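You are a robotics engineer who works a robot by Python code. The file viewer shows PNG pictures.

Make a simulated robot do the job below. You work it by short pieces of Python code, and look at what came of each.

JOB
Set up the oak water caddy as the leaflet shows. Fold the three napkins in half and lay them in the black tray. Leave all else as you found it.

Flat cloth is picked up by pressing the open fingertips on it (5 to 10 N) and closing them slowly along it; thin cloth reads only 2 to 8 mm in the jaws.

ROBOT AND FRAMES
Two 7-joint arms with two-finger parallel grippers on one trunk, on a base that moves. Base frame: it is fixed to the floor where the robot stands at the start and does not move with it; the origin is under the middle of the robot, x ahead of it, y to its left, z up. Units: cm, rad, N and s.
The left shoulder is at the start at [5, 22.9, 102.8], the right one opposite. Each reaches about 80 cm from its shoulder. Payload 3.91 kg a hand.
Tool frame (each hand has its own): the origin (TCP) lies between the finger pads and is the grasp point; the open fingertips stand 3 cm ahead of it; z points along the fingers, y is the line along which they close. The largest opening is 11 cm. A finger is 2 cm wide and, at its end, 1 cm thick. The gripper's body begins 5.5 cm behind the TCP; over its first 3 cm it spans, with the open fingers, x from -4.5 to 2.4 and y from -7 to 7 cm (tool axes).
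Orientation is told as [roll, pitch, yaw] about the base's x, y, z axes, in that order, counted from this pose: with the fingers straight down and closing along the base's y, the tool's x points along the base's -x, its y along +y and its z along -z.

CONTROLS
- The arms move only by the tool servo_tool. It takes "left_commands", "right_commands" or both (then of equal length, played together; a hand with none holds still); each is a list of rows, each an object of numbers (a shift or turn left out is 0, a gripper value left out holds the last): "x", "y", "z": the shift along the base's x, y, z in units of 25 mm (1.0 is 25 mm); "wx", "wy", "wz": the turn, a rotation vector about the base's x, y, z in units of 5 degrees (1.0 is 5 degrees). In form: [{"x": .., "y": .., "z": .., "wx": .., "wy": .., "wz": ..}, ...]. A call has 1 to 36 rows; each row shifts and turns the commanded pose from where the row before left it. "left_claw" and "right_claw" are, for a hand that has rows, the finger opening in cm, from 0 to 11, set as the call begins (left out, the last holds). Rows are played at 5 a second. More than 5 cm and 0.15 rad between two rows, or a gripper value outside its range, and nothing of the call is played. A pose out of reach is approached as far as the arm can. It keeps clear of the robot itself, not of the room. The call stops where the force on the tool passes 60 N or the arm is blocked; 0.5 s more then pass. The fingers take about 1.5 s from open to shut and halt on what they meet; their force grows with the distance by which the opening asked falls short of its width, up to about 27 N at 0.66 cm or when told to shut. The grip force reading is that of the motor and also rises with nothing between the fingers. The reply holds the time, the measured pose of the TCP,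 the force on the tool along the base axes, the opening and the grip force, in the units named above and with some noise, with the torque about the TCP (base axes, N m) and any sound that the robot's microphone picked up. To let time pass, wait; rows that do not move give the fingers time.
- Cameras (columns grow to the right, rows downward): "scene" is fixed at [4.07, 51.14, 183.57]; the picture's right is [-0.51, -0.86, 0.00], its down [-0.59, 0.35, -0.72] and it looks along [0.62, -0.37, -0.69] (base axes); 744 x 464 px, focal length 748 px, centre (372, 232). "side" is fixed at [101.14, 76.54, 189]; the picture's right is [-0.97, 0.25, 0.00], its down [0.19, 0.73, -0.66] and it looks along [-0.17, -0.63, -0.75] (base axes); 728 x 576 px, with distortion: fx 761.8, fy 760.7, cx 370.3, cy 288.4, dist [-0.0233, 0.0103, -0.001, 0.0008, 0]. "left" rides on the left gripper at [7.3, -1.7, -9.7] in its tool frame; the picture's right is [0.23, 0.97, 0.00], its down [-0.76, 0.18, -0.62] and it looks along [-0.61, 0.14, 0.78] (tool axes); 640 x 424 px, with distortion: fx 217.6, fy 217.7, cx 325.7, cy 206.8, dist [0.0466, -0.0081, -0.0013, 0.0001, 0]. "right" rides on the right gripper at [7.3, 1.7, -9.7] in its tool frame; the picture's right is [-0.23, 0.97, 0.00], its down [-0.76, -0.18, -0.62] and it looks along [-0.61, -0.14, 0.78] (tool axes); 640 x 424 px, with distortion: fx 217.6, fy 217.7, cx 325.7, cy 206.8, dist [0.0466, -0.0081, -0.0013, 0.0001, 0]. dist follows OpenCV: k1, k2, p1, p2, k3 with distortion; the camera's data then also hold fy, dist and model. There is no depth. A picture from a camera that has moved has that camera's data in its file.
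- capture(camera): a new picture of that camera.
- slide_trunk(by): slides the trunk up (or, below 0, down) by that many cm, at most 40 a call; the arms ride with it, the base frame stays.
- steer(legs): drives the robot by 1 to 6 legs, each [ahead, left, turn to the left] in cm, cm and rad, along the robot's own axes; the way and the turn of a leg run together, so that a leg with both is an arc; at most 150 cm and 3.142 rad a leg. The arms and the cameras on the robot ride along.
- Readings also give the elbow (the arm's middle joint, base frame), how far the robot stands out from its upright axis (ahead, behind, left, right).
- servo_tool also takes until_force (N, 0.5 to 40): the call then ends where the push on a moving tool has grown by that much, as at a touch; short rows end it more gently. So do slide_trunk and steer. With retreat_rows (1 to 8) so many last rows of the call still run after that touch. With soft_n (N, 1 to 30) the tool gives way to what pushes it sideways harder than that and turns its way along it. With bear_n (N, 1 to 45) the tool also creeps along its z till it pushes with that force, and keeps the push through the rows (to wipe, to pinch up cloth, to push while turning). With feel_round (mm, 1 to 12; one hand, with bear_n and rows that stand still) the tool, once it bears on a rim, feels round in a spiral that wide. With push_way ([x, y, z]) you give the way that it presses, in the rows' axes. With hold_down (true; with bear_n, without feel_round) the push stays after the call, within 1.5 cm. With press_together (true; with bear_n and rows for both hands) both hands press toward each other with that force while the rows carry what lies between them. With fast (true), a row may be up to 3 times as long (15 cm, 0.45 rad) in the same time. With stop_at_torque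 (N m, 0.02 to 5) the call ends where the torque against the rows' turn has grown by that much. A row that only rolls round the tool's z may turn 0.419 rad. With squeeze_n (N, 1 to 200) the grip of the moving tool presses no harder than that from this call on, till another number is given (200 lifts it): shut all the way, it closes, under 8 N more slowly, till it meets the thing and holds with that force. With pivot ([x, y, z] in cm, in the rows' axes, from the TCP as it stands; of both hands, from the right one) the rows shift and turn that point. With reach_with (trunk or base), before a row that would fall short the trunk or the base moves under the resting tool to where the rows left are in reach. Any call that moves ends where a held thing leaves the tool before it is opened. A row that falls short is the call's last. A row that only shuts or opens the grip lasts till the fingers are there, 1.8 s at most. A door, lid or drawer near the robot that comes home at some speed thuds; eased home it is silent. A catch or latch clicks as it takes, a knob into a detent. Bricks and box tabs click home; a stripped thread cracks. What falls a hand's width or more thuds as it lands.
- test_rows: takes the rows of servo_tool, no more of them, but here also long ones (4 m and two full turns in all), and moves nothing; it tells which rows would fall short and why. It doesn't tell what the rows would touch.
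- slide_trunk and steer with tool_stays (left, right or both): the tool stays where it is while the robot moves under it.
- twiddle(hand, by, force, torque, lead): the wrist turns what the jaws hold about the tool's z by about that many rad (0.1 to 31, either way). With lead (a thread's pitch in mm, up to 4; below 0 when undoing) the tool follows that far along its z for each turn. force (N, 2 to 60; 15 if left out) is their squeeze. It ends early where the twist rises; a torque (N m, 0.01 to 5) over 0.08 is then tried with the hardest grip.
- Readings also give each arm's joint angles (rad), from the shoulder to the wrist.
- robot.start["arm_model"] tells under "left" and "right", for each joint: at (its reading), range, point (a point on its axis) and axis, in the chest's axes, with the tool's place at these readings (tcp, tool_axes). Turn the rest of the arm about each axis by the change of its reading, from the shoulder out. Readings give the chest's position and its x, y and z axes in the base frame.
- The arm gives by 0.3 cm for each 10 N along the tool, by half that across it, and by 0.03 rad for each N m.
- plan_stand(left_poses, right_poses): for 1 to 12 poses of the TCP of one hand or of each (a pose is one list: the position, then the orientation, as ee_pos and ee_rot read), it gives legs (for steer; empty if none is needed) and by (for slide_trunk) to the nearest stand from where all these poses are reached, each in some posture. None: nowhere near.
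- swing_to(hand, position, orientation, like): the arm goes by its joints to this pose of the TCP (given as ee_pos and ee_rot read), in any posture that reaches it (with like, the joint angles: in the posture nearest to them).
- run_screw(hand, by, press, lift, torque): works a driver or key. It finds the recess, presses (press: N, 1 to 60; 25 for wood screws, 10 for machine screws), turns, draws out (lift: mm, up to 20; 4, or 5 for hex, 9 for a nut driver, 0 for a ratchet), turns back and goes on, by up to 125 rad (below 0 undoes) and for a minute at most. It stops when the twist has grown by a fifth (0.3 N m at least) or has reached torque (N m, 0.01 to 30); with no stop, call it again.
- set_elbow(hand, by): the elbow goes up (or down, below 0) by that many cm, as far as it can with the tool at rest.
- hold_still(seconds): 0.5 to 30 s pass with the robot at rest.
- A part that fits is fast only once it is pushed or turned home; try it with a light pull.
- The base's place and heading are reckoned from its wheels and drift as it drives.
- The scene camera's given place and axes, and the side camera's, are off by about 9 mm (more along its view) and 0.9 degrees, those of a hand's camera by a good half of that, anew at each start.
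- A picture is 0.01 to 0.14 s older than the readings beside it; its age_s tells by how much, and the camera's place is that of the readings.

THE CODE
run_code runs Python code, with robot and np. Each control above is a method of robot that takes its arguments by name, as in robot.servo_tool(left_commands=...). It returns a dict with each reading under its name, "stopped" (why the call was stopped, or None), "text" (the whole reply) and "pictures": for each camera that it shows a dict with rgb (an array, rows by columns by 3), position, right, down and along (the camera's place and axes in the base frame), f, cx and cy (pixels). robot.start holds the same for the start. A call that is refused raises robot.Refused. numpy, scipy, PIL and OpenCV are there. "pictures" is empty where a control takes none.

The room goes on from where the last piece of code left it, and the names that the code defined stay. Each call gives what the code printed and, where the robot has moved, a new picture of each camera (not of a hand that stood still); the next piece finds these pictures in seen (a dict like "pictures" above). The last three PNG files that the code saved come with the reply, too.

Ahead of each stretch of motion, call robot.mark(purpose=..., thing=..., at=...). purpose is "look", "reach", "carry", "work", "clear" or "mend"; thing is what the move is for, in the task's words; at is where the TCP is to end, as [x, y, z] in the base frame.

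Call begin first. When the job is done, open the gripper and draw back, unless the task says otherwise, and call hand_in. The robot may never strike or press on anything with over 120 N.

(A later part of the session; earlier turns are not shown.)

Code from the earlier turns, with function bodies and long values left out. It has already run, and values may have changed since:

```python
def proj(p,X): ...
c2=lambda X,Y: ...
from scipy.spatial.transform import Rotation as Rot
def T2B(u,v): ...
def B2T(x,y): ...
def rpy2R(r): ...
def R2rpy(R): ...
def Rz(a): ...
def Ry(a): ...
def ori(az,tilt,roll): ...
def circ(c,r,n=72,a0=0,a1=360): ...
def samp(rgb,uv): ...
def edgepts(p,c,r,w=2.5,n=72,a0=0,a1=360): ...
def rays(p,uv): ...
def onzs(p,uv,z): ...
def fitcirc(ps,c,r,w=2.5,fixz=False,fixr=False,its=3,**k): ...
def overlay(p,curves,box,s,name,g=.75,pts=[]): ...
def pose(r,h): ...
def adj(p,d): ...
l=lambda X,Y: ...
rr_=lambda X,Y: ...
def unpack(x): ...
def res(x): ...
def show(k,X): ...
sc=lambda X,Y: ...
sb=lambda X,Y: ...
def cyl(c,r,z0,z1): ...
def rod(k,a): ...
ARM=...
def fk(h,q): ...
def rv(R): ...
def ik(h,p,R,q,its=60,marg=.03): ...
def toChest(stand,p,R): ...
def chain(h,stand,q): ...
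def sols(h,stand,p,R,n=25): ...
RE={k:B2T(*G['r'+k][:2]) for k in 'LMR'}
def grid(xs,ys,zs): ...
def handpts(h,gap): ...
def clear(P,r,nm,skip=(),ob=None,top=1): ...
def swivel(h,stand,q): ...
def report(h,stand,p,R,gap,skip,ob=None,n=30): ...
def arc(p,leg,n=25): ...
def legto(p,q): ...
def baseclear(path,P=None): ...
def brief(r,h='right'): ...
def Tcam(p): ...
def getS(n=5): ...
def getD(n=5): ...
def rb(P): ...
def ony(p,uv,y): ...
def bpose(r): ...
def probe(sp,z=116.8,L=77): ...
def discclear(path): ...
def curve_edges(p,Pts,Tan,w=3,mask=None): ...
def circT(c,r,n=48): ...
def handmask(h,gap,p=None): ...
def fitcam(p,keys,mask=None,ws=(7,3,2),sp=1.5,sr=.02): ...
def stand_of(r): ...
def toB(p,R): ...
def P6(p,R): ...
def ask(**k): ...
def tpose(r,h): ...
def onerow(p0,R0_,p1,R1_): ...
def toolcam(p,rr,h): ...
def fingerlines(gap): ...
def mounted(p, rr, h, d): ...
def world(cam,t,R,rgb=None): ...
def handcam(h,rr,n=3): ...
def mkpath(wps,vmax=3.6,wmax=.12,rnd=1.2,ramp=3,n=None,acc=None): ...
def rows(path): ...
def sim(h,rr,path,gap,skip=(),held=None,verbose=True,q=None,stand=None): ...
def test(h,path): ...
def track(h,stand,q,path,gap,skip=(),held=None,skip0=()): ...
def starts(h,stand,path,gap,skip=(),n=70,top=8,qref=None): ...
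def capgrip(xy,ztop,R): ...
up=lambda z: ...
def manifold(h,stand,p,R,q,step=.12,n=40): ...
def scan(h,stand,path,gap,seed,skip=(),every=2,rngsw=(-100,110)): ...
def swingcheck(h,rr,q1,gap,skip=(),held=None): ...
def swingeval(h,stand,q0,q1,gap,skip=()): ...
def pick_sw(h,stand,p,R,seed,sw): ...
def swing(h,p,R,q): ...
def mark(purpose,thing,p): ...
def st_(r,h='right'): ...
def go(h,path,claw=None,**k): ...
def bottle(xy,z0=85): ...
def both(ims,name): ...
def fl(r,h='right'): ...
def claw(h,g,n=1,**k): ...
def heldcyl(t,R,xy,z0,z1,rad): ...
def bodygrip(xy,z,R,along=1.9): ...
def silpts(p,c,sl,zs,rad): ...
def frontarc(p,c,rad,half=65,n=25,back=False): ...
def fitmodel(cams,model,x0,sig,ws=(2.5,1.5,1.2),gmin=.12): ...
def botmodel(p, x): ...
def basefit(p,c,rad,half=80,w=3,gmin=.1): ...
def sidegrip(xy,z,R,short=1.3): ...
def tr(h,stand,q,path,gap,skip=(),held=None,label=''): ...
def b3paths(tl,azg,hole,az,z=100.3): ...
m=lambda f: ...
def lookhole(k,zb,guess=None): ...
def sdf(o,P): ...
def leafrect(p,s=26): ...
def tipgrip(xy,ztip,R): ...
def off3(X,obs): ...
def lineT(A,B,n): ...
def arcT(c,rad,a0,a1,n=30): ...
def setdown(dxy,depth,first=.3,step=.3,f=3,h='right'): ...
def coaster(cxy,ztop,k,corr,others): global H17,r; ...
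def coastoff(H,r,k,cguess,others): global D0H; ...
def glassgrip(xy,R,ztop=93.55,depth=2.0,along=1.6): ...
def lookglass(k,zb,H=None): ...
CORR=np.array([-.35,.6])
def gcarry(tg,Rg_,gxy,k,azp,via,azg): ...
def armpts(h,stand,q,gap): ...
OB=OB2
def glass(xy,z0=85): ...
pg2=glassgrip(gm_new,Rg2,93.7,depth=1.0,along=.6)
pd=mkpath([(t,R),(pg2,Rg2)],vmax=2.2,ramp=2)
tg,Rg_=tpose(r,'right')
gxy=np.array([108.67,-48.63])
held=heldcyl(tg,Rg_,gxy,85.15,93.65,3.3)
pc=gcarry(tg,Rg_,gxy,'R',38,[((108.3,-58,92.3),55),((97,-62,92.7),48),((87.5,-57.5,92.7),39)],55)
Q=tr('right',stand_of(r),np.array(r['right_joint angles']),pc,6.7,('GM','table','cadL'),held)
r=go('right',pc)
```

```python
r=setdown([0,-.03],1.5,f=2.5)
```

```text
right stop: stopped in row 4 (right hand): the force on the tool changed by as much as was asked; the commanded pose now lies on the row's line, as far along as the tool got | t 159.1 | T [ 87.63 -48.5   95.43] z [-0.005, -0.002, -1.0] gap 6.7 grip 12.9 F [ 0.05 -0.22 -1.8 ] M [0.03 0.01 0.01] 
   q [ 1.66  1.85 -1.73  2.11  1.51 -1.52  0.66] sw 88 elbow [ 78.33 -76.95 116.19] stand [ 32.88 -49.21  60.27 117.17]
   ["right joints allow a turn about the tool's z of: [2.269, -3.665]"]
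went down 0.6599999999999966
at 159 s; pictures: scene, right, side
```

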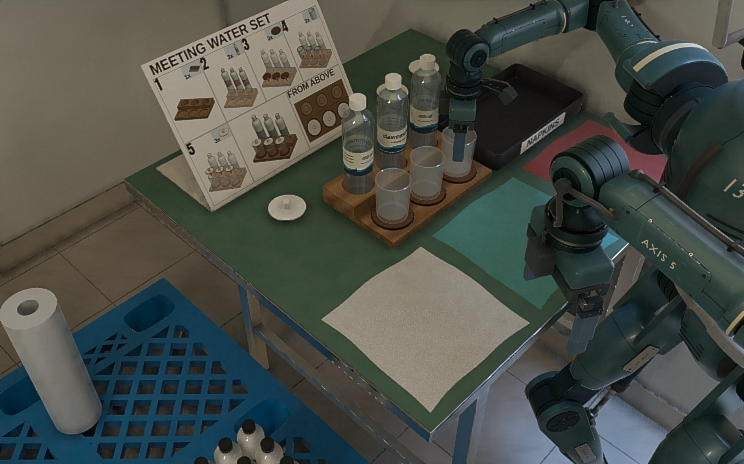

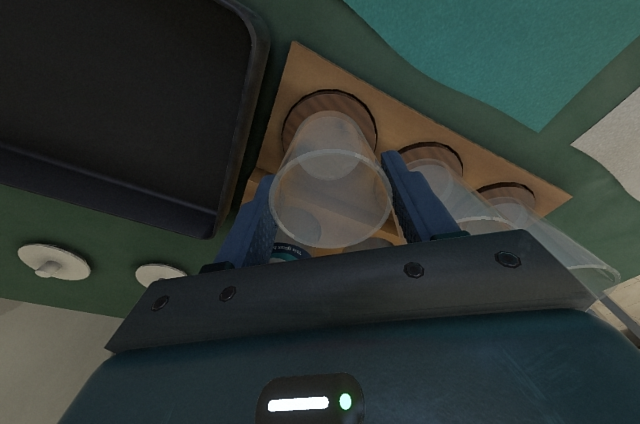

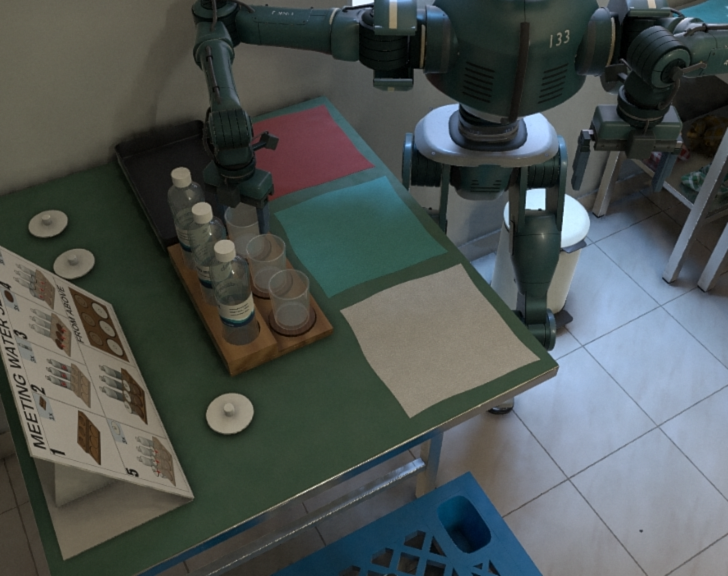

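```python
OB['GM']=('cyl',*RE['R'],3.4,87,95.5)
stand=stand_of(r); q0=np.array(r['right_joint angles']); t,R=tpose(r,'right')
LID={'LA':np.array([119.46,-74.93]),'LB':np.array([117.83,-61.94]),'LC':np.array([104.62,-17.87])}
def full(h,stand,q,path,gap,skip=(),held=None):
    lim=ARM[h]['lim']; mg=9; sp=0; cl=(99,); Q=[]
    for i,(p,R) in enumerate(path):
        qn,e=ik(h,*toChest(stand,p,R),q,25)
        if e>.01: return None
        if i: sp=max(sp,np.abs(qn-q).max())
        q=qn; Q.append(q); mg=min(mg,np.minimum(q-lim[:,0],lim[:,1]-q).min())
        P,rad,nm=armpts(h,stand,q,gap)
        if held is not None: P=np.r_[P,p+held[0]@R.T]; rad=np.r_[rad,held[1]]; nm=nm+['held']*len(held[1])
        cl=min(cl,(*clear(P,rad,nm,skip),i))
    return dict(mg=round(mg,2),sp=round(sp,2),cl=cl,Q=np.array(Q))
for L in ['LB','LA']:
  for tilt in [10,15,20,25,30]:
    for az in [-30,-10,10,30]:
        Rl=ori(az,tilt,0); pl=tipgrip(LID[L]+CORR[:2],86.6,Rl)
        path=mkpath([(t,R),(t+up(5),R),(np.array([88,-56,103.]),ori(35,0,0)),(np.array([99,-62,103.]),ori((35+az)/2,tilt*.3,0)),(pl+up(6),Rl),(pl,Rl)])
        k=full('right',stand,q0,path,5,skip=(L,'table','GM'))
        print(L,tilt,az,None if k is None else (k['mg'],k['sp'],k['cl'],k['Q'][-1]))
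```

```text
LB 10 -30 (np.float64(0.21), np.float64(0.22), (1.1, 'B2', 'body', 0), array([ 1.41,  1.36, -1.85,  0.57,  1.8 , -1.19,  0.78]))
LB 10 -10 (np.float64(0.21), np.float64(0.2), (1.1, 'B2', 'body', 0), array([ 1.44,  1.4 , -1.89,  0.62,  1.86, -1.14,  0.42]))
LB 10 10 (np.float64(0.21), np.float64(0.2), (1.1, 'B2', 'body', 0), array([ 1.45,  1.42, -1.92,  0.6 ,  1.95, -1.12,  0.02]))
LB 10 30 (np.float64(0.21), np.float64(0.22), (1.1, 'B2', 'body', 0), array([ 1.42,  1.39, -1.93,  0.51,  2.08, -1.14, -0.43]))
LB 15 -30 (np.float64(0.21), np.float64(0.18), (1.1, 'B2', 'body', 0), array([ 1.48,  1.44, -1.9 ,  0.76,  1.65, -1.11,  0.94]))
LB 15 -10 (np.float64(0.22), np.float64(0.17), (1.1, 'B2', 'body', 0), array([ 1.53,  1.5 , -1.95,  0.82,  1.72, -1.04,  0.57]))
LB 15 10 (np.float64(0.22), np.float64(0.17), (1.1, 'B2', 'body', 0), array([ 1.57,  1.52, -2.  ,  0.8 ,  1.85, -1.  ,  0.13]))
LB 15 30 (np.float64(0.22), np.float64(0.19), (1.1, 'B2', 'body', 0), array([ 1.56,  1.5 , -2.04,  0.71,  2.05, -1.02, -0.36]))
LB 20 -30 (np.float64(0.22), np.float64(0.16), (1.1, 'B2', 'body', 0), array([ 1.52,  1.49, -1.93,  0.91,  1.5 , -1.06,  1.08]))
LB 20 -10 (np.float64(0.22), np.float64(0.14), (1.1, 'B2', 'body', 0), array([ 1.59,  1.57, -1.99,  0.97,  1.57, -0.97,  0.7 ]))
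LB 20 10 (np.float64(0.22), np.float64(0.14), (1.1, 'B2', 'body', 0), array([ 1.65,  1.6 , -2.05,  0.95,  1.73, -0.91,  0.22]))
LB 20 30 (np.float64(0.22), np.float64(0.16), (1.1, 'B2', 'body', 0), array([ 1.69,  1.59, -2.13,  0.84,  1.98, -0.91, -0.32]))
LB 25 -30 (np.float64(0.22), np.float64(0.14), (1.1, 'B2', 'body', 0), array([ 1.54,  1.53, -1.95,  1.02,  1.36, -1.03,  1.22]))
LB 25 -10 (np.float64(0.22), np.float64(0.13), (1.1, 'B2', 'body', 0), array([ 1.63,  1.62, -2.02,  1.09,  1.42, -0.9 ,  0.83]))
LB 25 10 (np.float64(0.22), np.float64(0.13), (1.1, 'B2', 'body', 0), array([ 1.72,  1.68, -2.09,  1.07,  1.6 , -0.82,  0.32]))
LB 25 30 (np.float64(0.22), np.float64(0.14), (1.1, 'B2', 'body', 0), array([ 1.81,  1.67, -2.19,  0.95,  1.91, -0.82, -0.29]))
LB 30 -30 (np.float64(0.22), np.float64(0.13), (1.1, 'B2', 'body', 0), array([ 1.55,  1.55, -1.98,  1.11,  1.21, -1.01,  1.35]))
LB 30 -10 (np.float64(0.22), np.float64(0.12), (1.1, 'B2', 'body', 0), array([ 1.66,  1.66, -2.05,  1.19,  1.26, -0.85,  0.97]))
LB 30 10 (np.float64(0.22), np.float64(0.14), (1.1, 'B2', 'body', 0), array([ 1.78,  1.74, -2.13,  1.17,  1.47, -0.74,  0.42]))
LB 30 30 (np.float64(0.22), np.float64(0.14), (1.1, 'B2', 'body', 0), array([ 1.92,  1.75, -2.24,  1.04,  1.82, -0.75, -0.26]))
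LA 10 -30 None
LA 10 -10 None
LA 10 10 None
LA 10 30 None
LA 15 -30 None
LA 15 -10 (np.float64(0.1), np.float64(0.46), (1.1, 'B2', 'body', 0), array([ 1.09,  1.35, -2.06,  0.13,  2.53, -1.1 , -0.08]))
LA 15 10 None
LA 15 30 None
LA 20 -30 (np.float64(0.22), np.float64(0.21), (1.1, 'B2', 'body', 0), array([ 1.49,  1.5 , -2.16,  0.53,  1.97, -0.95,  0.6 ]))
LA 20 -10 (np.float64(0.22), np.float64(0.22), (1.1, 'B2', 'body', 0), array([ 1.65,  1.56, -2.31,  0.56,  2.09, -0.89,  0.15]))
LA 20 10 (np.float64(0.03), np.float64(0.36), (1.1, 'B2', 'body', 0), array([ 1.59,  1.5 , -2.53,  0.42,  2.63, -0.92, -0.45]))
LA 20 30 None
LA 25 -30 (np.float64(0.22), np.float64(0.18), (1.1, 'B2', 'body', 0), array([ 1.64,  1.6 , -2.17,  0.73,  1.66, -0.89,  0.8 ]))
LA 25 -10 (np.float64(0.22), np.float64(0.16), (1.1, 'B2', 'body', 0), array([ 1.83,  1.69, -2.26,  0.76,  1.73, -0.83,  0.33]))
LA 25 10 (np.float64(0.14), np.float64(0.2), (1.1, 'B2', 'body', 0), array([ 2.04,  1.71, -2.43,  0.65,  1.97, -0.86, -0.25]))
LA 25 30 (np.float64(0.03), np.float64(0.86), (1.1, 'B2', 'body', 0), array([ 0.63,  1.42, -1.53,  0.13,  2.83, -1.08, -1.  ]))
LA 30 -30 (np.float64(0.22), np.float64(0.15), (1.1, 'B2', 'body', 0), array([ 1.69,  1.67, -2.17,  0.87,  1.42, -0.85,  0.97]))
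LA 30 -10 (np.float64(0.23), np.float64(0.14), (1.1, 'B2', 'body', 0), array([ 1.88,  1.78, -2.22,  0.9 ,  1.5 , -0.78,  0.47]))
LA 30 10 (np.float64(0.23), np.float64(0.16), (1.1, 'B2', 'body', 0), array([ 2.09,  1.83, -2.29,  0.79,  1.72, -0.81, -0.17]))
LA 30 30 (np.float64(0.03), np.float64(0.29), (1.1, 'B2', 'body', 0), array([ 2.68,  1.82, -2.54,  0.45,  1.74, -1.04, -0.84]))
at 159 s; pictures: none, as the robot has not moved
```

```python
def lidcarry(pl,Rl,az0,k,azp,via,zh=1.2,lift=6,vmax=3.4):
    m=lambda a_:Rz(np.radians(a_-az0))@Rl; o=-3*Rl[:,2]; off=lambda a_:Rz(np.radians(a_-az0))@o
    zt=pl[2]-o[2]; ph=np.r_[RE[k]+[-.33,.62],zt+10+zh]+off(azp)
    return mkpath([(pl,Rl),(pl+up(lift),Rl)]+[(np.array(p,float)+off(a_),m(a_)) for p,a_ in via]+[(ph+up(2.0),m(azp)),(ph,m(azp))],vmax=vmax,ramp=3)
for L,tilt,az in [('LB',13,-5),('LA',22,-20)]:
    Rl=ori(az,tilt,0); pl=tipgrip(LID[L]+CORR[:2],86.6,Rl)
    path=mkpath([(t,R),(t+up(5),R),(np.array([88,-56,103.]),ori(35,0,0)),(np.array([99,-62,103.]),ori((35+az)/2,tilt*.3,0)),(pl+up(6),Rl),(pl,Rl)])
    k0=full('right',stand,q0,path,5,skip=(L,'table','GM')); ql=k0['Q'][-1]
    held=heldcyl(pl,Rl,LID[L]+CORR[:2],85,86.3,3.8)
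    for kk in 'MR':
      for azp in [-60,-40,-20,0,20]:
        for nm_,via in [('round',[((99,-60,99),(az+azp)/2),((88,-56,100),azp)]),('over',[((105,-55,113),(az+azp)/2),((97,RE[kk][1]-4,114),azp),((88,RE[kk][1],112),azp)])]:
            pc=lidcarry(pl,Rl,az,kk,azp,via)
            k=full('right',stand,ql,pc,1.5,skip=(L,'table',{'M':'GR','R':'GM'}[kk]),held=held)
            print(L,kk,azp,nm_,len(pc),None if k is None else (k['mg'],k['sp'],k['cl'],k['Q'][-1]))
```

```text
LB M -60 round 22 (np.float64(0.06), np.float64(0.2), (0.2, 'B2', 'body', 11), array([ 1.77,  1.39, -1.72,  1.98,  1.52, -1.8 ,  2.67]))
LB M -60 over 25 (np.float64(0.03), np.float64(0.8), (2.1, 'B1', 'body', 24), array([-0.48,  1.99,  0.32,  1.98,  1.73, -1.46,  2.65]))
LB M -40 round 21 (np.float64(0.12), np.float64(0.21), (0.7, 'B2', 'body', 10), array([ 1.76,  1.43, -1.7 ,  2.05,  1.46, -1.77,  2.35]))
LB M -40 over 25 (np.float64(0.03), np.float64(1.04), (2.1, 'GL', 'held', 24), array([-0.41,  1.94,  0.29,  2.05,  1.64, -1.45,  2.35]))
LB M -20 round 21 (np.float64(0.19), np.float64(0.21), (1.2, 'B2', 'body', 11), array([ 1.75,  1.48, -1.69,  2.11,  1.41, -1.72,  2.01]))
LB M -20 over 25 (np.float64(0.03), np.float64(0.83), (2.1, 'GL', 'held', 24), array([-0.31,  1.87,  0.22,  2.11,  1.56, -1.44,  2.03]))
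LB M 0 round 21 (np.float64(0.21), np.float64(0.21), (1.5, 'wall', 'elbow', 12), array([ 1.75,  1.54, -1.68,  2.16,  1.39, -1.65,  1.65]))
LB M 0 over 25 (np.float64(0.03), np.float64(0.46), (2.1, 'GL', 'held', 24), array([-0.15,  1.73,  0.13,  2.16,  1.47, -1.49,  1.67]))
LB M 20 round 21 (np.float64(0.21), np.float64(0.21), (0.9, 'wall', 'elbow', 12), array([ 1.75,  1.6 , -1.67,  2.18,  1.39, -1.57,  1.27]))
LB M 20 over 25 (np.float64(0.03), np.float64(0.68), (2.2, 'GL', 'held', 24), array([ 0.02,  1.33,  0.2 ,  2.18,  1.26, -1.81,  1.21]))
LB R -60 round 19 (np.float64(0.06), np.float64(0.2), (0.2, 'B2', 'body', 11), array([ 1.8 ,  1.72, -1.7 ,  2.16,  1.46, -1.85,  2.52]))
LB R -60 over 25 (np.float64(0.03), np.float64(0.76), (2.0, 'GR', 'held', 24), array([ 0.58,  1.85, -0.66,  2.16,  1.6 , -1.58,  2.53]))
LB R -40 round 18 (np.float64(0.12), np.float64(0.21), (0.7, 'B2', 'body', 10), array([ 1.79,  1.77, -1.68,  2.22,  1.41, -1.81,  2.18]))
LB R -40 over 23 (np.float64(0.03), np.float64(0.69), (2.1, 'GR', 'held', 22), array([ 0.72,  1.87, -0.79,  2.22,  1.54, -1.53,  2.2 ]))
LB R -20 round 18 (np.float64(0.19), np.float64(0.21), (1.2, 'B2', 'body', 11), array([ 1.78,  1.83, -1.67,  2.27,  1.38, -1.75,  1.82]))
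LB R -20 over 23 (np.float64(0.03), np.float64(0.82), (2.1, 'GR', 'held', 22), array([ 0.92,  1.9 , -0.97,  2.27,  1.49, -1.49,  1.85]))
LB R 0 round 18 (np.float64(0.2), np.float64(0.21), (1.5, 'wall', 'elbow', 12), array([ 1.78,  1.9 , -1.65,  2.3 ,  1.37, -1.67,  1.44]))
LB R 0 over 23 (np.float64(0.03), np.float64(0.52), (2.0, 'GR', 'held', 22), array([ 1.18,  1.93, -1.18,  2.3 ,  1.46, -1.47,  1.47]))
LB R 20 round 18 (np.float64(0.2), np.float64(0.21), (0.9, 'wall', 'elbow', 12), array([ 1.78,  1.96, -1.65,  2.31,  1.4 , -1.6 ,  1.04]))
LB R 20 over 23 (np.float64(0.03), np.float64(0.3), (2.2, 'GR', 'held', 22), array([ 1.41,  1.97, -1.37,  2.31,  1.45, -1.46,  1.06]))
LA M -60 round 23 (np.float64(0.03), np.float64(0.8), (-0.6, 'B2', 'body', 12), array([ 1.93,  1.28, -1.95,  1.96,  1.5 , -1.85,  2.74]))
LA M -60 over 27 (np.float64(0.03), np.float64(0.78), (2.1, 'GL', 'held', 26), array([-0.61,  2.1 ,  0.4 ,  1.96,  1.72, -1.51,  2.73]))
LA M -40 round 23 (np.float64(0.05), np.float64(0.21), (0.3, 'B2', 'body', 12), array([ 1.75,  1.35, -1.74,  2.08,  1.37, -1.86,  2.44]))
LA M -40 over 27 (np.float64(0.03), np.float64(0.9), (2.2, 'GL', 'held', 26), array([-0.55,  2.04,  0.38,  2.08,  1.58, -1.5 ,  2.48]))
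LA M -20 round 23 (np.float64(0.12), np.float64(0.21), (0.9, 'B2', 'body', 11), array([ 1.74,  1.43, -1.72,  2.18,  1.28, -1.78,  2.11]))
LA M -20 over 27 (np.float64(0.03), np.float64(0.58), (2.0, 'GL', 'held', 26), array([-0.45,  1.92,  0.33,  2.18,  1.43, -1.49,  2.18]))
LA M 0 round 23 (np.float64(0.08), np.float64(0.21), (0.7, 'wall', 'elbow', 14), array([ 1.74,  1.53, -1.7 ,  2.26,  1.22, -1.67,  1.76]))
LA M 0 over 27 (np.float64(0.03), np.float64(0.73), (2.4, 'B1', 'held', 19), array([-0.19,  1.77,  0.14,  2.26,  1.31, -1.48,  1.82]))
LA M 20 round 23 (np.float64(0.09), np.float64(0.21), (-0.4, 'wall', 'elbow', 14), array([ 1.74,  1.64, -1.69,  2.3 ,  1.22, -1.53,  1.36]))
LA M 20 over 27 (np.float64(0.08), np.float64(0.17), (2.0, 'GL', 'held', 26), array([ 1.68,  1.64, -1.64,  2.3 ,  1.22, -1.53,  1.36]))
LA R -60 round 20 (np.float64(0.03), np.float64(0.21), (-0.7, 'B2', 'body', 12), array([ 1.51,  1.63, -1.47,  2.18,  1.4 , -1.93,  2.61]))
LA R -60 over 26 (np.float64(0.03), np.float64(0.78), (2.0, 'GR', 'held', 25), array([ 0.25,  1.78, -0.33,  2.18,  1.51, -1.73,  2.63]))
LA R -40 round 20 (np.float64(0.05), np.float64(0.21), (0.3, 'B2', 'body', 12), array([ 1.78,  1.7 , -1.73,  2.28,  1.3 , -1.89,  2.28]))
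LA R -40 over 25 (np.float64(0.03), np.float64(0.76), (2.2, 'GR', 'held', 24), array([ 0.52,  1.82, -0.6 ,  2.28,  1.41, -1.65,  2.33]))
LA R -20 round 20 (np.float64(0.11), np.float64(0.21), (0.9, 'B2', 'body', 11), array([ 1.77,  1.8 , -1.7 ,  2.37,  1.22, -1.79,  1.92]))
LA R -20 over 25 (np.float64(0.03), np.float64(0.41), (2.0, 'GR', 'held', 24), array([ 0.84,  1.87, -0.91,  2.37,  1.32, -1.55,  1.99]))
LA R 0 round 20 (np.float64(0.08), np.float64(0.21), (0.7, 'wall', 'elbow', 14), array([ 1.76,  1.92, -1.68,  2.42,  1.2 , -1.66,  1.52]))
LA R 0 over 25 (np.float64(0.03), np.float64(0.2), (2.3, 'GR', 'held', 24), array([ 1.35,  1.93, -1.35,  2.42,  1.25, -1.52,  1.57]))
LA R 20 round 20 (np.float64(0.08), np.float64(0.21), (-0.4, 'wall', 'elbow', 14), array([ 1.77,  2.03, -1.67,  2.43,  1.23, -1.51,  1.09]))
LA R 20 over 26 (np.float64(0.03), np.float64(0.17), (2.0, 'GR', 'held', 25), array([ 1.78,  2.04, -1.68,  2.43,  1.23, -1.52,  1.09]))
at 159 s; pictures: none, as the robot has not moved
```

```python
import time
def hill(f,x0,sc,n=120,seed=0,tmax=25):
    rng=np.random.default_rng(seed); x=np.array(x0,float); b=f(x); t0=time.time()
    for i in range(n):
        y=x+rng.normal(size=len(x))*sc*(rng.random(len(x))<.5)*(1 if i<n*.6 else .4); c=f(y)
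        if c<b: x,b=y,c
        if time.time()-t0>tmax: break
    return x,b
def turn_total(path): return sum((Rot.from_matrix(a[1]).inv()*Rot.from_matrix(b[1])).magnitude() for a,b in zip(path,path[1:]))
def len_total(path): return sum(np.linalg.norm(a[0]-b[0]) for a,b in zip(path,path[1:]))
def pcost(k,path,want=2.2):
    if k is None: return 99
    return max(0,want-k['cl'][0])*2+max(0,.2-k['mg'])*8+max(0,k['sp']-.2)*5+.02*len_total(path)+.4*turn_total(path)
def lidpath(pl,Rl,az0,kk,x,zh=1.2,vmax=3.2):
    u1,v1,z1,a1,t1,u2,v2,z2,a2,t2,azp=x
    Rp=Rz(np.radians(azp-az0))@Rl; ph=tipgrip(RE[kk]+[-.33,.62],pl[2]+3*Rl[2,2]+10+zh,Rp)
    return mkpath([(pl,Rl),(pl+up(4),Rl),(np.array([u1,v1,z1]),ori(a1,t1,0)),(np.array([u2,v2,z2]),ori(a2,t2,0)),(ph+up(1.8),Rp),(ph,Rp)],vmax=vmax,ramp=3)
PL={}
for L,tilt,az,kk in [('LB',13,0,'M'),('LA',22,-15,'R')]:
    Rl=ori(az,tilt,0); pl=tipgrip(LID[L]+CORR[:2],86.6,Rl)
    path=mkpath([(t,R),(t+up(5),R),(np.array([88,-56,103.]),ori(35,0,0)),(np.array([99,-62,103.]),ori((35+az)/2,tilt*.3,0)),(pl+up(6),Rl),(pl,Rl)])
    k0=full('right',stand,q0,path,5,skip=(L,'table','GM')); ql=k0['Q'][-1]
    held=heldcyl(pl,Rl,LID[L]+CORR[:2],85,86.3,3.8)
    def f(x):
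        pc=lidpath(pl,Rl,az,kk,x); return pcost(full('right',stand,ql,pc[2:],1.5,skip=(L,'table',{'M':'GR','R':'GM'}[kk]),held=held),pc,2.0)
    x,b=hill(f,[100,-61,100,15,5,89,-55,103,15,5,5],np.array([1.5,1,1.5,8,3,1.2,1.2,1,8,3,6]),150,tmax=40)
    pc=lidpath(pl,Rl,az,kk,x); k=full('right',stand,ql,pc,1.5,skip=(L,'table',{'M':'GR','R':'GM'}[kk]),held=held)
    print(L,x,b,len(pc),k['mg'],k['sp'],k['cl'],k['Q'][-1]); PL[L]=x
```

```text
LB [ 98.52 -61.17 101.8    7.78   7.12  87.46 -54.28 102.98   8.06  10.17  12.13] 1.1468523828628694 21 0.24 0.19 (2.1, 'B2', 'body', 10) [ 1.73  1.58 -1.66  2.17  1.39 -1.6   1.42]
LA [ 96.51 -60.02 101.1   16.1    9.74  87.89 -52.55 102.26   3.35  11.3  -25.29] 1.6876014016822927 23 0.17 0.18 (2.0, 'B2', 'held', 13) [ 1.7   1.77 -1.65  2.35  1.25 -1.81  2.02]
at 159 s; pictures: none, as the robot has not moved
```

```python
RlB=ori(0,13,0); plB=tipgrip(LID['LB']+CORR[:2],86.6,RlB); hov=plB+up(5.5)
def outp(x):
    u2,v2,z2,a2,u1,v1,z1,a1,t1=x
    return mkpath([(t,R),(t+up(5),R),(np.array([u2,v2,z2]),ori(a2,0,0)),(np.array([u1,v1,z1]),ori(a1,t1,0)),(hov,RlB)],vmax=3.6,ramp=3)
def f(x):
    p=outp(x); k=full('right',stand,q0,p[3:],8.2,skip=('LB','table')); return pcost(k,p,1.9)
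x,b=hill(f,[88,-55,102.5,38,98.5,-62,101.5,35,2],np.array([1,1,1,6,1.5,1,1,8,3]),160,tmax=40)
p=outp(x); print(x,b); Q=tr('right',stand,q0,p,8.2,('table',)); 
for i,q in enumerate(Q): 
    P,rad,nm=armpts('right',stand,q,8.2); print(i,p[i][0],clear(P,rad,nm,('table',),top=3))
test('right',p)
```

```text
[ 84.82 -53.03 103.04  33.77  96.16 -58.98 102.06  27.75   2.85] 1.5439642552568262
 mg 0.22 sp 0.17 16 rows; ik err 0.000 end q [ 1.68  1.53 -1.85  0.81  1.62 -1.23  0.34] sw 80 elbow [ 83.62 -68.87 116.95] [(0.7, 'GM', 'finger', 0), (1.1, 'B2', 'body', 0), (1.7, 'GR', 'finger', 0), (3.1, 'wall', 'elbow', 6)]
0 [ 87.63 -48.5   95.43] [(0.7, 'GM', 'finger'), (1.1, 'B2', 'body'), (1.7, 'GR', 'finger')]
1 [ 87.62 -48.51  96.01] [(0.7, 'GM', 'finger'), (1.1, 'B2', 'body'), (1.7, 'GR', 'finger')]
2 [ 87.57 -48.59  97.71] [(0.7, 'GM', 'finger'), (1.1, 'B2', 'body'), (2.2, 'GR', 'finger')]
3 [ 87.15 -49.27 100.14] [(1.7, 'B2', 'body'), (1.7, 'GM', 'finger'), (3.5, 'GR', 'finger')]
4 [ 86.07 -51.37 101.99] [(3.4, 'GM', 'finger'), (3.9, 'B2', 'body'), (4.7, 'wall', 'elbow')]
5 [ 86.51 -53.56 102.76] [(3.4, 'wall', 'elbow'), (4.2, 'GM', 'finger'), (5.1, 'B2', 'body')]
6 [ 89.16 -55.29 102.67] [(3.1, 'wall', 'elbow'), (3.9, 'B2', 'body'), (4.1, 'GM', 'finger')]
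7 [ 92.25 -56.92 102.4 ] [(2.6, 'B2', 'body'), (3.1, 'wall', 'elbow'), (4.1, 'GM', 'finger')]
8 [ 95.38 -58.38 102.02] [(2.2, 'B2', 'body'), (3.4, 'wall', 'elbow'), (5.5, 'GM', 'finger')]
9 [ 98.62 -59.21 101.2 ] [(1.7, 'B2', 'body'), (4.2, 'wall', 'elbow'), (7.7, 'GM', 'finger')]
10 [101.92 -59.63 100.1 ] [(2.2, 'B2', 'body'), (5.2, 'wall', 'elbow'), (7.6, 'tray', 'finger')]
11 [105.23 -60.01  98.97] [(3.6, 'B2', 'body'), (6.6, 'wall', 'elbow'), (6.8, 'tray', 'finger')]
12 [108.53 -60.39  97.84] [(5.9, 'B2', 'body'), (7.8, 'tray', 'finger'), (8.2, 'LB', 'finger')]
13 [111.84 -60.77  96.72] [(6.3, 'LB', 'finger'), (7.0, 'B2', 'cam'), (8.7, 'leaf', 'finger')]
14 [114.6  -61.09  95.78] [(5.0, 'LB', 'finger'), (7.2, 'leaf', 'finger'), (7.3, 'LA', 'finger')]
15 [116.25 -61.28  95.21] [(4.3, 'LB', 'finger'), (6.5, 'LA', 'finger'), (6.5, 'leaf', 'finger')]
16 [116.81 -61.34  95.02] [(4.2, 'LB', 'finger'), (6.2, 'LA', 'finger'), (6.3, 'leaf', 'finger')]
test: every row is in reach
at 159 s; pictures: scene, side
```

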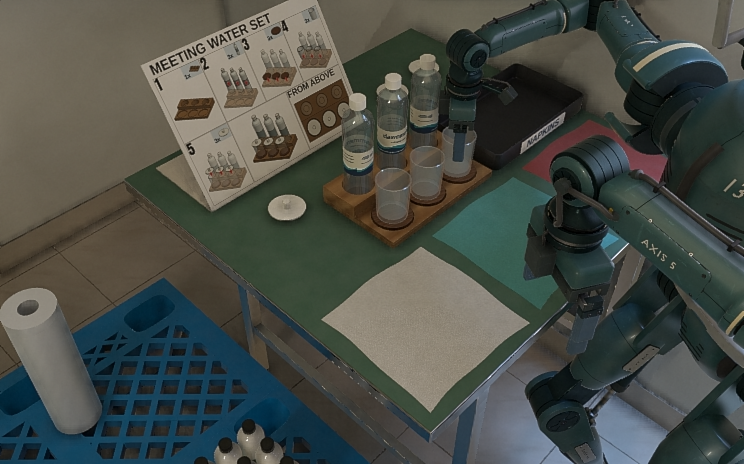

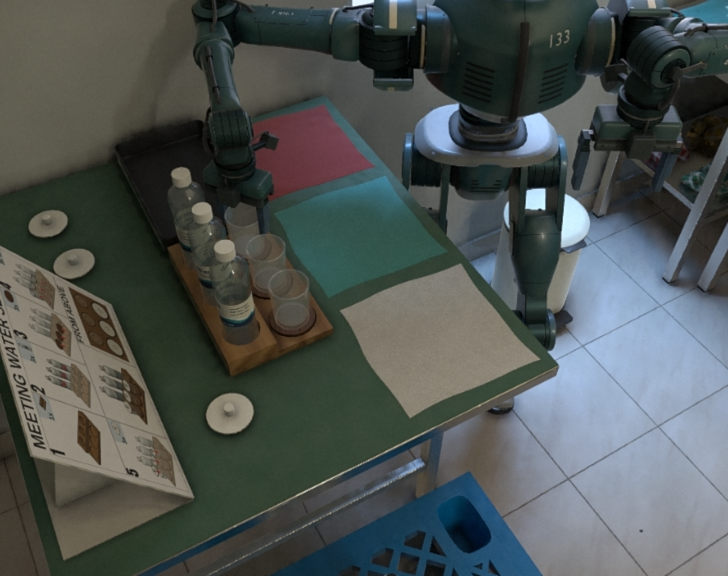

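```python
x=[85.5,-53.5,103,34,97,-60.2,102,27,3]; p=outp(x); Q=tr('right',stand,q0,p[:],8.2,('table','GM'))
k=full('right',stand,Q[3],p[4:],8.2,skip=('table',)); print(k['cl'])
assert k['cl'][0]>1.7
mark('clear','glass',t+up(5))
r=claw('right',8.2); st_(r,'right')
t,R=tpose(r,'right'); p=outp(x)
mark('reach','lid',plB)
r=go('right',p); st_(r,'right')
```

```text
mg 0.22 sp 0.17 16 rows; ik err 0.000 end q [ 1.68  1.53 -1.85  0.81  1.62 -1.23  0.34] sw 80 elbow [ 83.62 -68.87 116.95] [(1.1, 'B2', 'body', 0), (1.7, 'GR', 'finger', 0), (2.9, 'wall', 'elbow', 6), (3.7, 'cadH', 'finger', 0)]
(2.4, 'B2', 'body', 5)
right stop: None | t 159.7 | T [ 87.64 -48.51  95.43] z [-0.005, -0.002, -1.0] gap 8.19 grip 0.0 F [ 0.27 -0.17  0.  ] M [0.03 0.03 0.01] 
   q [ 1.66  1.85 -1.73  2.11  1.51 -1.52  0.66] sw 88 elbow [ 78.33 -76.96 116.31] stand [ 32.88 -49.21  60.27 117.17]
   ['left_mean force: [0.26, 0.0, 0.51]', 'right_mean force: [0.19, -0.13, -0.49]', "right joints allow a turn about the tool's z of: [2.269, -3.665]"]
right stop: None | t 163.2 | T [116.78 -61.41  95.02] z [0.23, -0.003, -0.973] gap 8.19 grip 0.1 F [ 0.1  -0.03 -0.1 ] M [-0.01  0.01  0.  ] 
   q [ 1.52  1.54 -1.68  0.82  1.59 -1.24  0.34] sw 81 elbow [ 83.57 -69.03 116.81] stand [ 32.88 -49.21  60.27 117.17]
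   ["right joints allow a turn about the tool's z of: [2.618, -3.316]"]
at 163 s; pictures: scene, right, side
```

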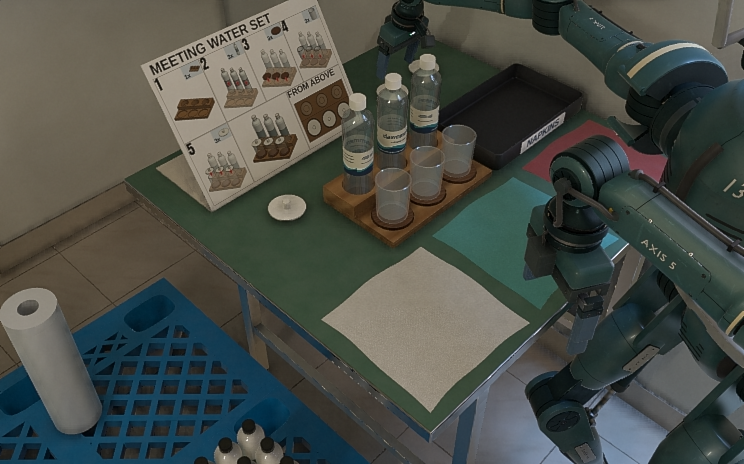

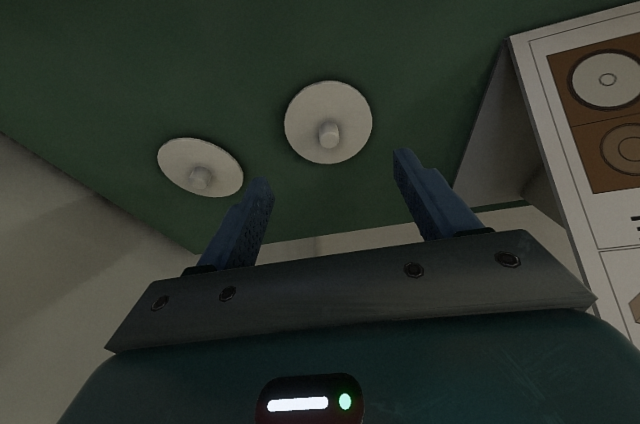

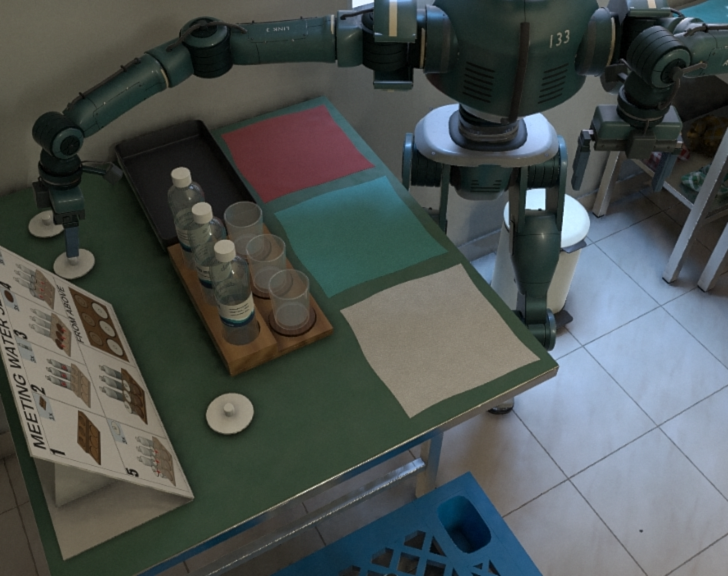

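```python
H1=handcam('right',r,4)
c0=np.r_[LID['LB']+CORR[:2],86.1]
for z in [85.7,85.9,86.1,86.3]:
    print(z,fitcirc([H1],np.r_[c0[:2],z],3.8,4,fixz=True))
```

```text
85.7 (array([118.05, -61.23,  85.7 ,   3.81]), np.float64(0.022617968755148876))
85.9 (array([117.93, -61.22,  85.9 ,   3.77]), np.float64(0.022852241261462056))
86.1 (array([117.8 , -61.2 ,  86.1 ,   3.73]), np.float64(0.022362994196431618))
86.3 (array([117.68, -61.19,  86.3 ,   3.68]), np.float64(0.022531064511388976))
at 163 s; pictures: none, as the robot has not moved
```

```python
c=np.array([117.93,-61.22]); 
cur=[circ([*c,85.9],3.77,50),circ([*c,85.9],.8,20),circ([*c,87.7],.8,20)]
a=overlay(H1,cur,(275,72,385,172),8,'a.png',g=.8)
Dn=getD(); cl_=LID['LC']; u,v=proj(Dn,np.r_[cl_,86])[0].astype(int)
b_=overlay(Dn,[circ([*cl_,86],3.8,50),circ([*cl_,86],.8,12),circ([*cl_,87.75],.8,12)],(u-34,v-34,u+34,v+33),12,'b.png',g=.9)
both([a,b_],'a.png')
print(fitcirc([H1],np.r_[LID['LA']+CORR[:2],85.9],3.77,5,fixz=True),fitcirc([H1],np.r_[LID['LA']+CORR[:2],85.9],3.77,5,fixr=True))
print(fitcirc([getS(),Dn],np.r_[cl_,86],3.8,2.5))
```

```text
(array([119.57, -74.18,  85.9 ,   3.8 ]), np.float64(0.03940149137025224)) (array([119.47, -74.06,  86.03,   3.77]), np.float64(0.03973383571894247))
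(array([104.63, -17.86,  86.02,   3.76]), np.float64(0.028839944884481414))
at 163 s; pictures: b.png, a.png
```

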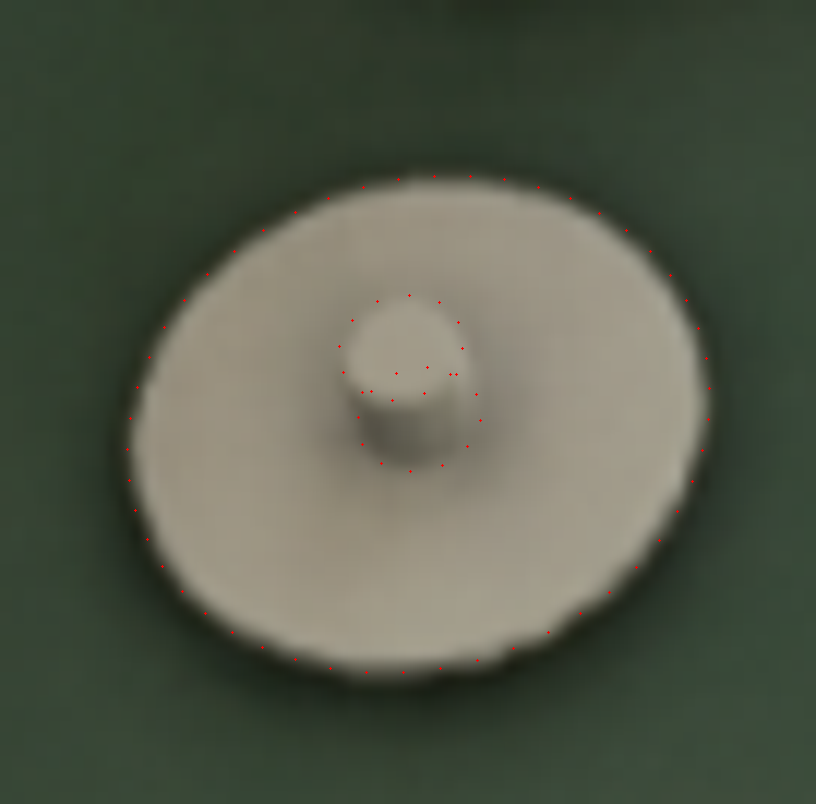

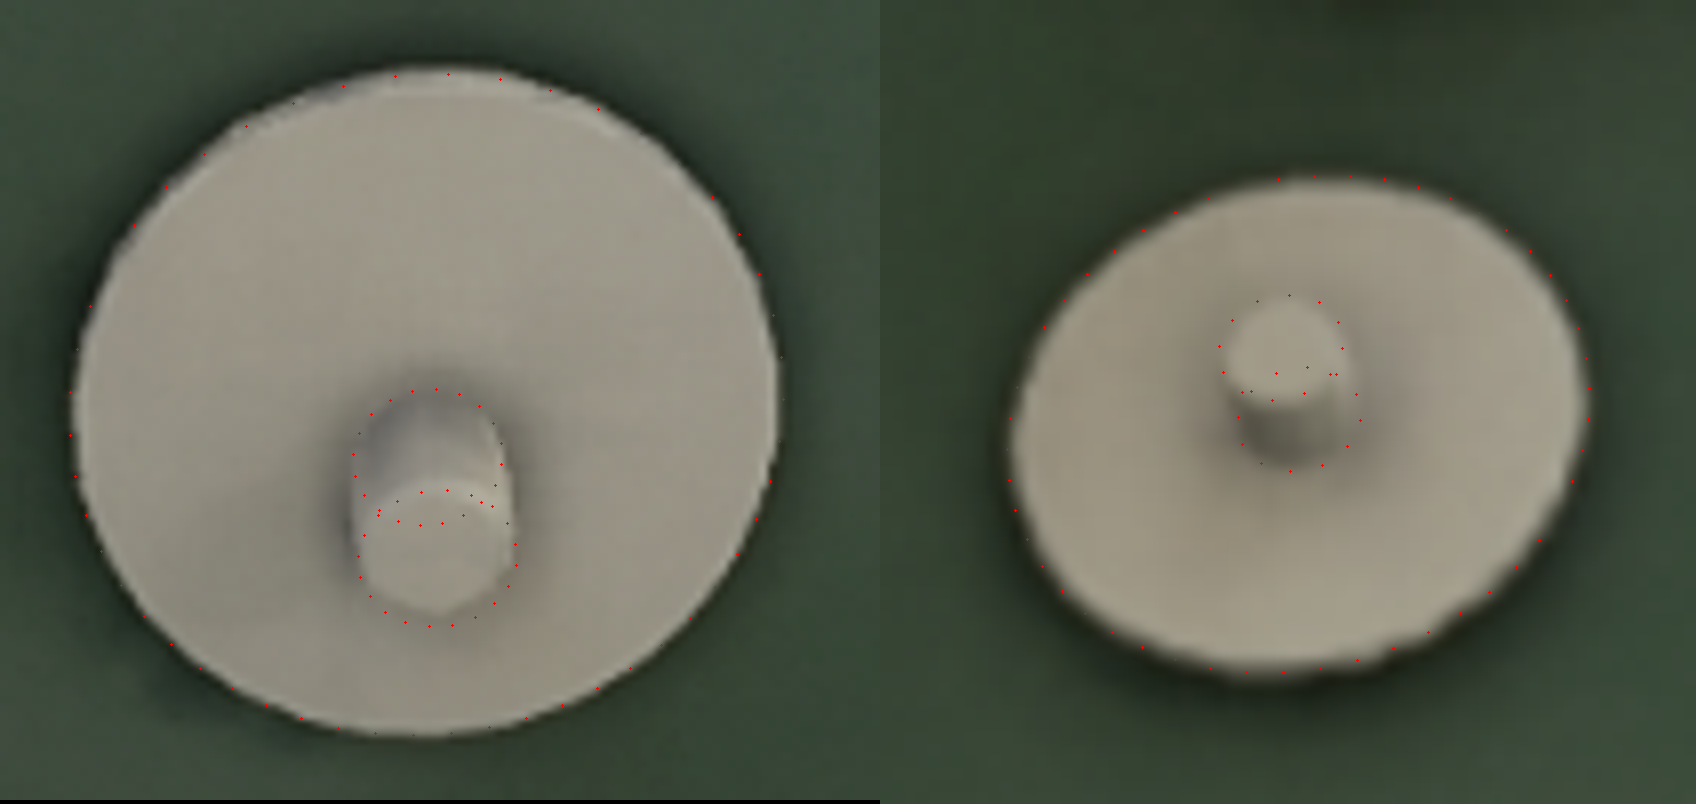

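```python
t,R=tpose(r,'right'); lB=np.array([117.8,-61.22]); plB=tipgrip(lB,86.72,RlB)
mark('reach','lid',plB)
r=go('right',mkpath([(t,R),(plB+up(1.5),RlB),(plB,RlB)],vmax=1.8,ramp=2),claw=3.4); st_(r,'right')
H2=handcam('right',r,3)
print(fitcirc([H1,H2],np.r_[lB,86.1],3.75,4))
overlay(H2,[circ([*lB,86.1],3.75,50),circ([*lB,87.75],.8,20)]+fl(r),(255,85,405,225),6,'a.png',g=.8)
```

```text
right stop: None | t 164.6 | T [117.11 -61.2   89.58] z [0.223, -0.0, -0.975] gap 4.96 grip 0.0 F [-0.03 -0.1  -0.2 ] M [ 0.01 -0.    0.01] 
   q [ 1.35  1.46 -1.74  0.71  1.79 -1.08  0.29] sw 69 elbow [ 84.33 -66.94 115.6 ] stand [ 32.86 -49.22  60.27 117.17]
   ["right joints allow a turn about the tool's z of: [2.618, -3.142]"]
(array([117.85, -61.24,  85.99,   3.76]), np.float64(0.026378512910841177))
at 165 s; pictures: scene, right, side, a.png
```

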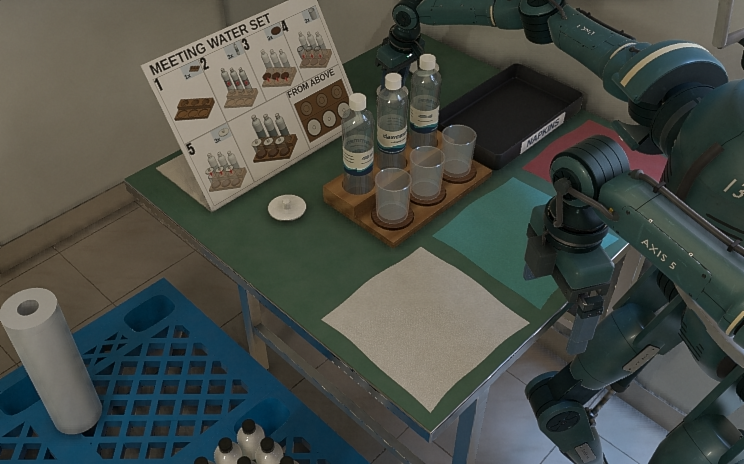

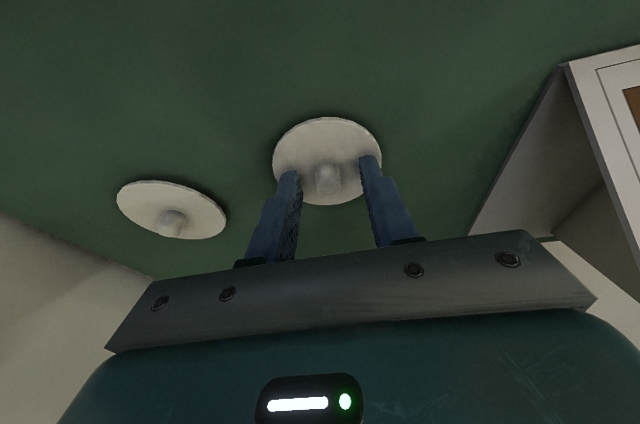

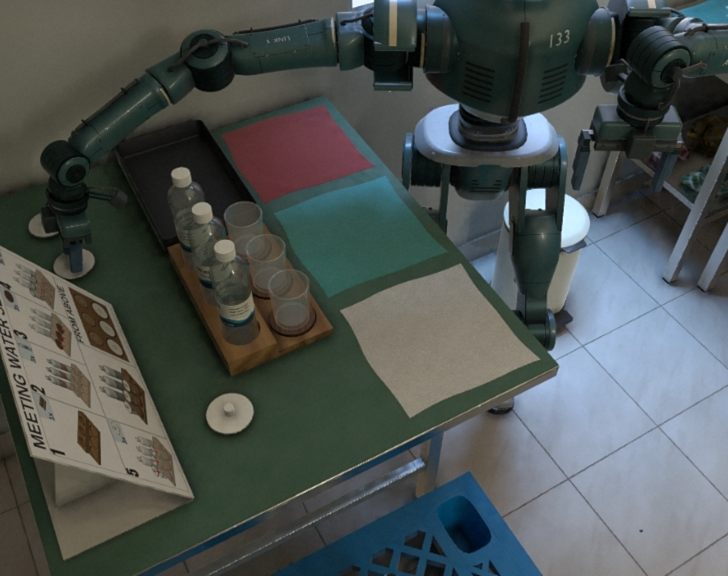

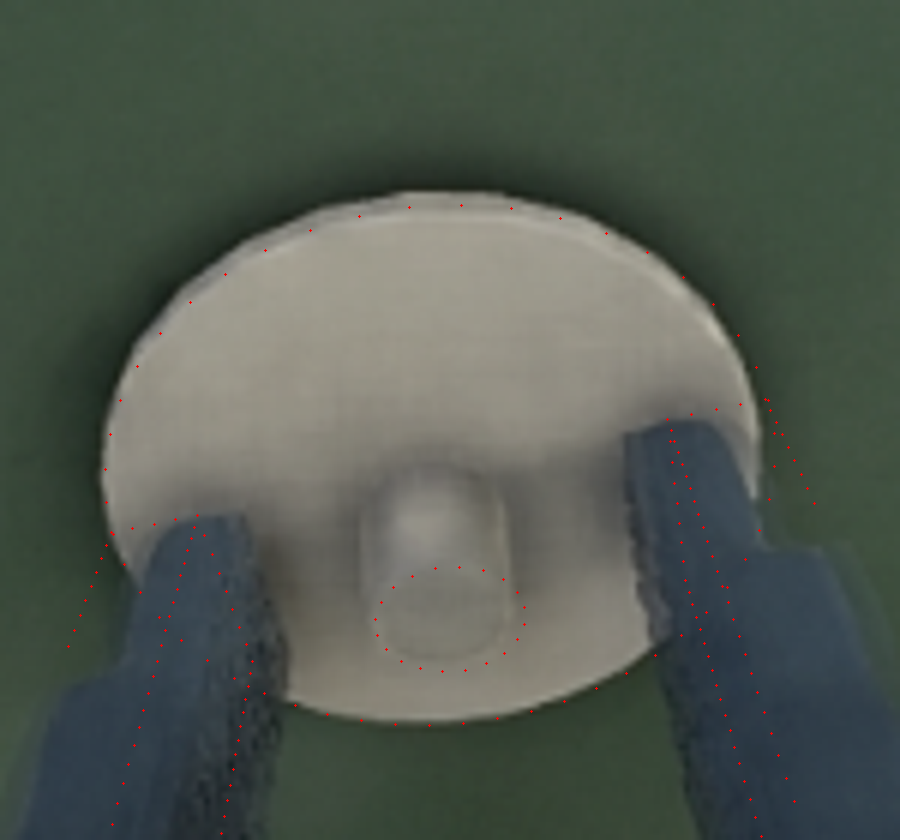

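```python
r=claw('right',0,squeeze_n=15); st_(r,'right')
tl,Rl=tpose(r,'right'); H3=handcam('right',r,3)
cfit,_=fitcirc([H3],np.r_[117.85,-61.24,85.99],3.76,3,fixr=True,fixz=True); print(cfit,_)
def lidpath2(tl,Rl,az0,lxy,target,x,zh=1.3,vmax=3.2):
    u1,v1,z1,a1,t1,u2,v2,z2,a2,t2,azp=x
    Z=Rz(np.radians(azp-az0)); Rp=Z@Rl; ph=np.r_[target,0]+Z@(tl-np.r_[lxy,0])+up(9.75+zh)
    return mkpath([(tl,Rl),(tl+up(4),Rl),(np.array([u1,v1,z1]),ori(a1,t1,0)),(np.array([u2,v2,z2]),ori(a2,t2,0)),(ph+up(1.6),Rp),(ph,Rp)],vmax=vmax,ramp=3)
held=heldcyl(tl,Rl,cfit[:2],85,86.3,3.8)
pc=lidpath2(tl,Rl,0,cfit[:2],RE['M']+[-.33,.62],PL['LB'],zh=1.7)
Q=tr('right',stand_of(r),np.array(r['right_joint angles']),pc,1.5,('LB','table'),held); print(np.array([p for p,_ in pc])); test('right',pc)
```

```text
right stop: None | t 166.4 | T [117.13 -61.2   89.58] z [0.223, -0.0, -0.975] gap 1.46 grip 14.0 F [ 0.19 -0.46  0.1 ] M [0.05 0.03 0.01] 
   q [ 1.35  1.46 -1.74  0.71  1.79 -1.08  0.29] sw 68 elbow [ 84.33 -66.94 115.6 ] stand [ 32.88 -49.21  60.27 117.17]
   ['left_mean force: [0.28, 0.01, 0.62]', 'right_mean force: [0.25, -0.23, 0.03]', "right joints allow a turn about the tool's z of: [2.618, -3.142]"]
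[117.78 -61.18  85.99   3.76] 0.027466498097415748
 mg 0.24 sp 0.19 20 rows; ik err 0.000 end q [ 1.52  1.58 -1.44  2.17  1.4  -1.61  1.42] sw 92 elbow [ 83.04 -70.1  117.35] [(1.0, 'GR', 'held', 20), (1.7, 'wall', 'elbow', 12), (2.0, 'B2', 'body', 11), (2.3, 'GL', 'held', 20)]
[[117.13 -61.2   89.58]
 [117.11 -61.2   90.1 ]
 [116.98 -61.2   91.6 ]
 [116.02 -61.19  93.63]
 [113.5  -61.19  95.17]
 [110.6  -61.19  96.47]
 [107.69 -61.18  97.75]
 [104.78 -61.18  99.04]
 [101.87 -61.16 100.32]
 [ 98.99 -60.88 101.44]
 [ 96.24 -59.7  102.02]
 [ 93.54 -58.06 102.33]
 [ 90.86 -56.38 102.62]
 [ 88.5  -54.51 102.86]
 [ 87.47 -51.87 102.92]
 [ 87.28 -48.74 102.85]
 [ 87.17 -45.56 102.78]
 [ 87.07 -42.42 102.67]
 [ 87.   -40.25 102.14]
 [ 86.97 -39.43 101.35]
 [ 86.96 -39.21 101.03]]
test: every row is in reach
at 166 s; pictures: scene, right, side
```

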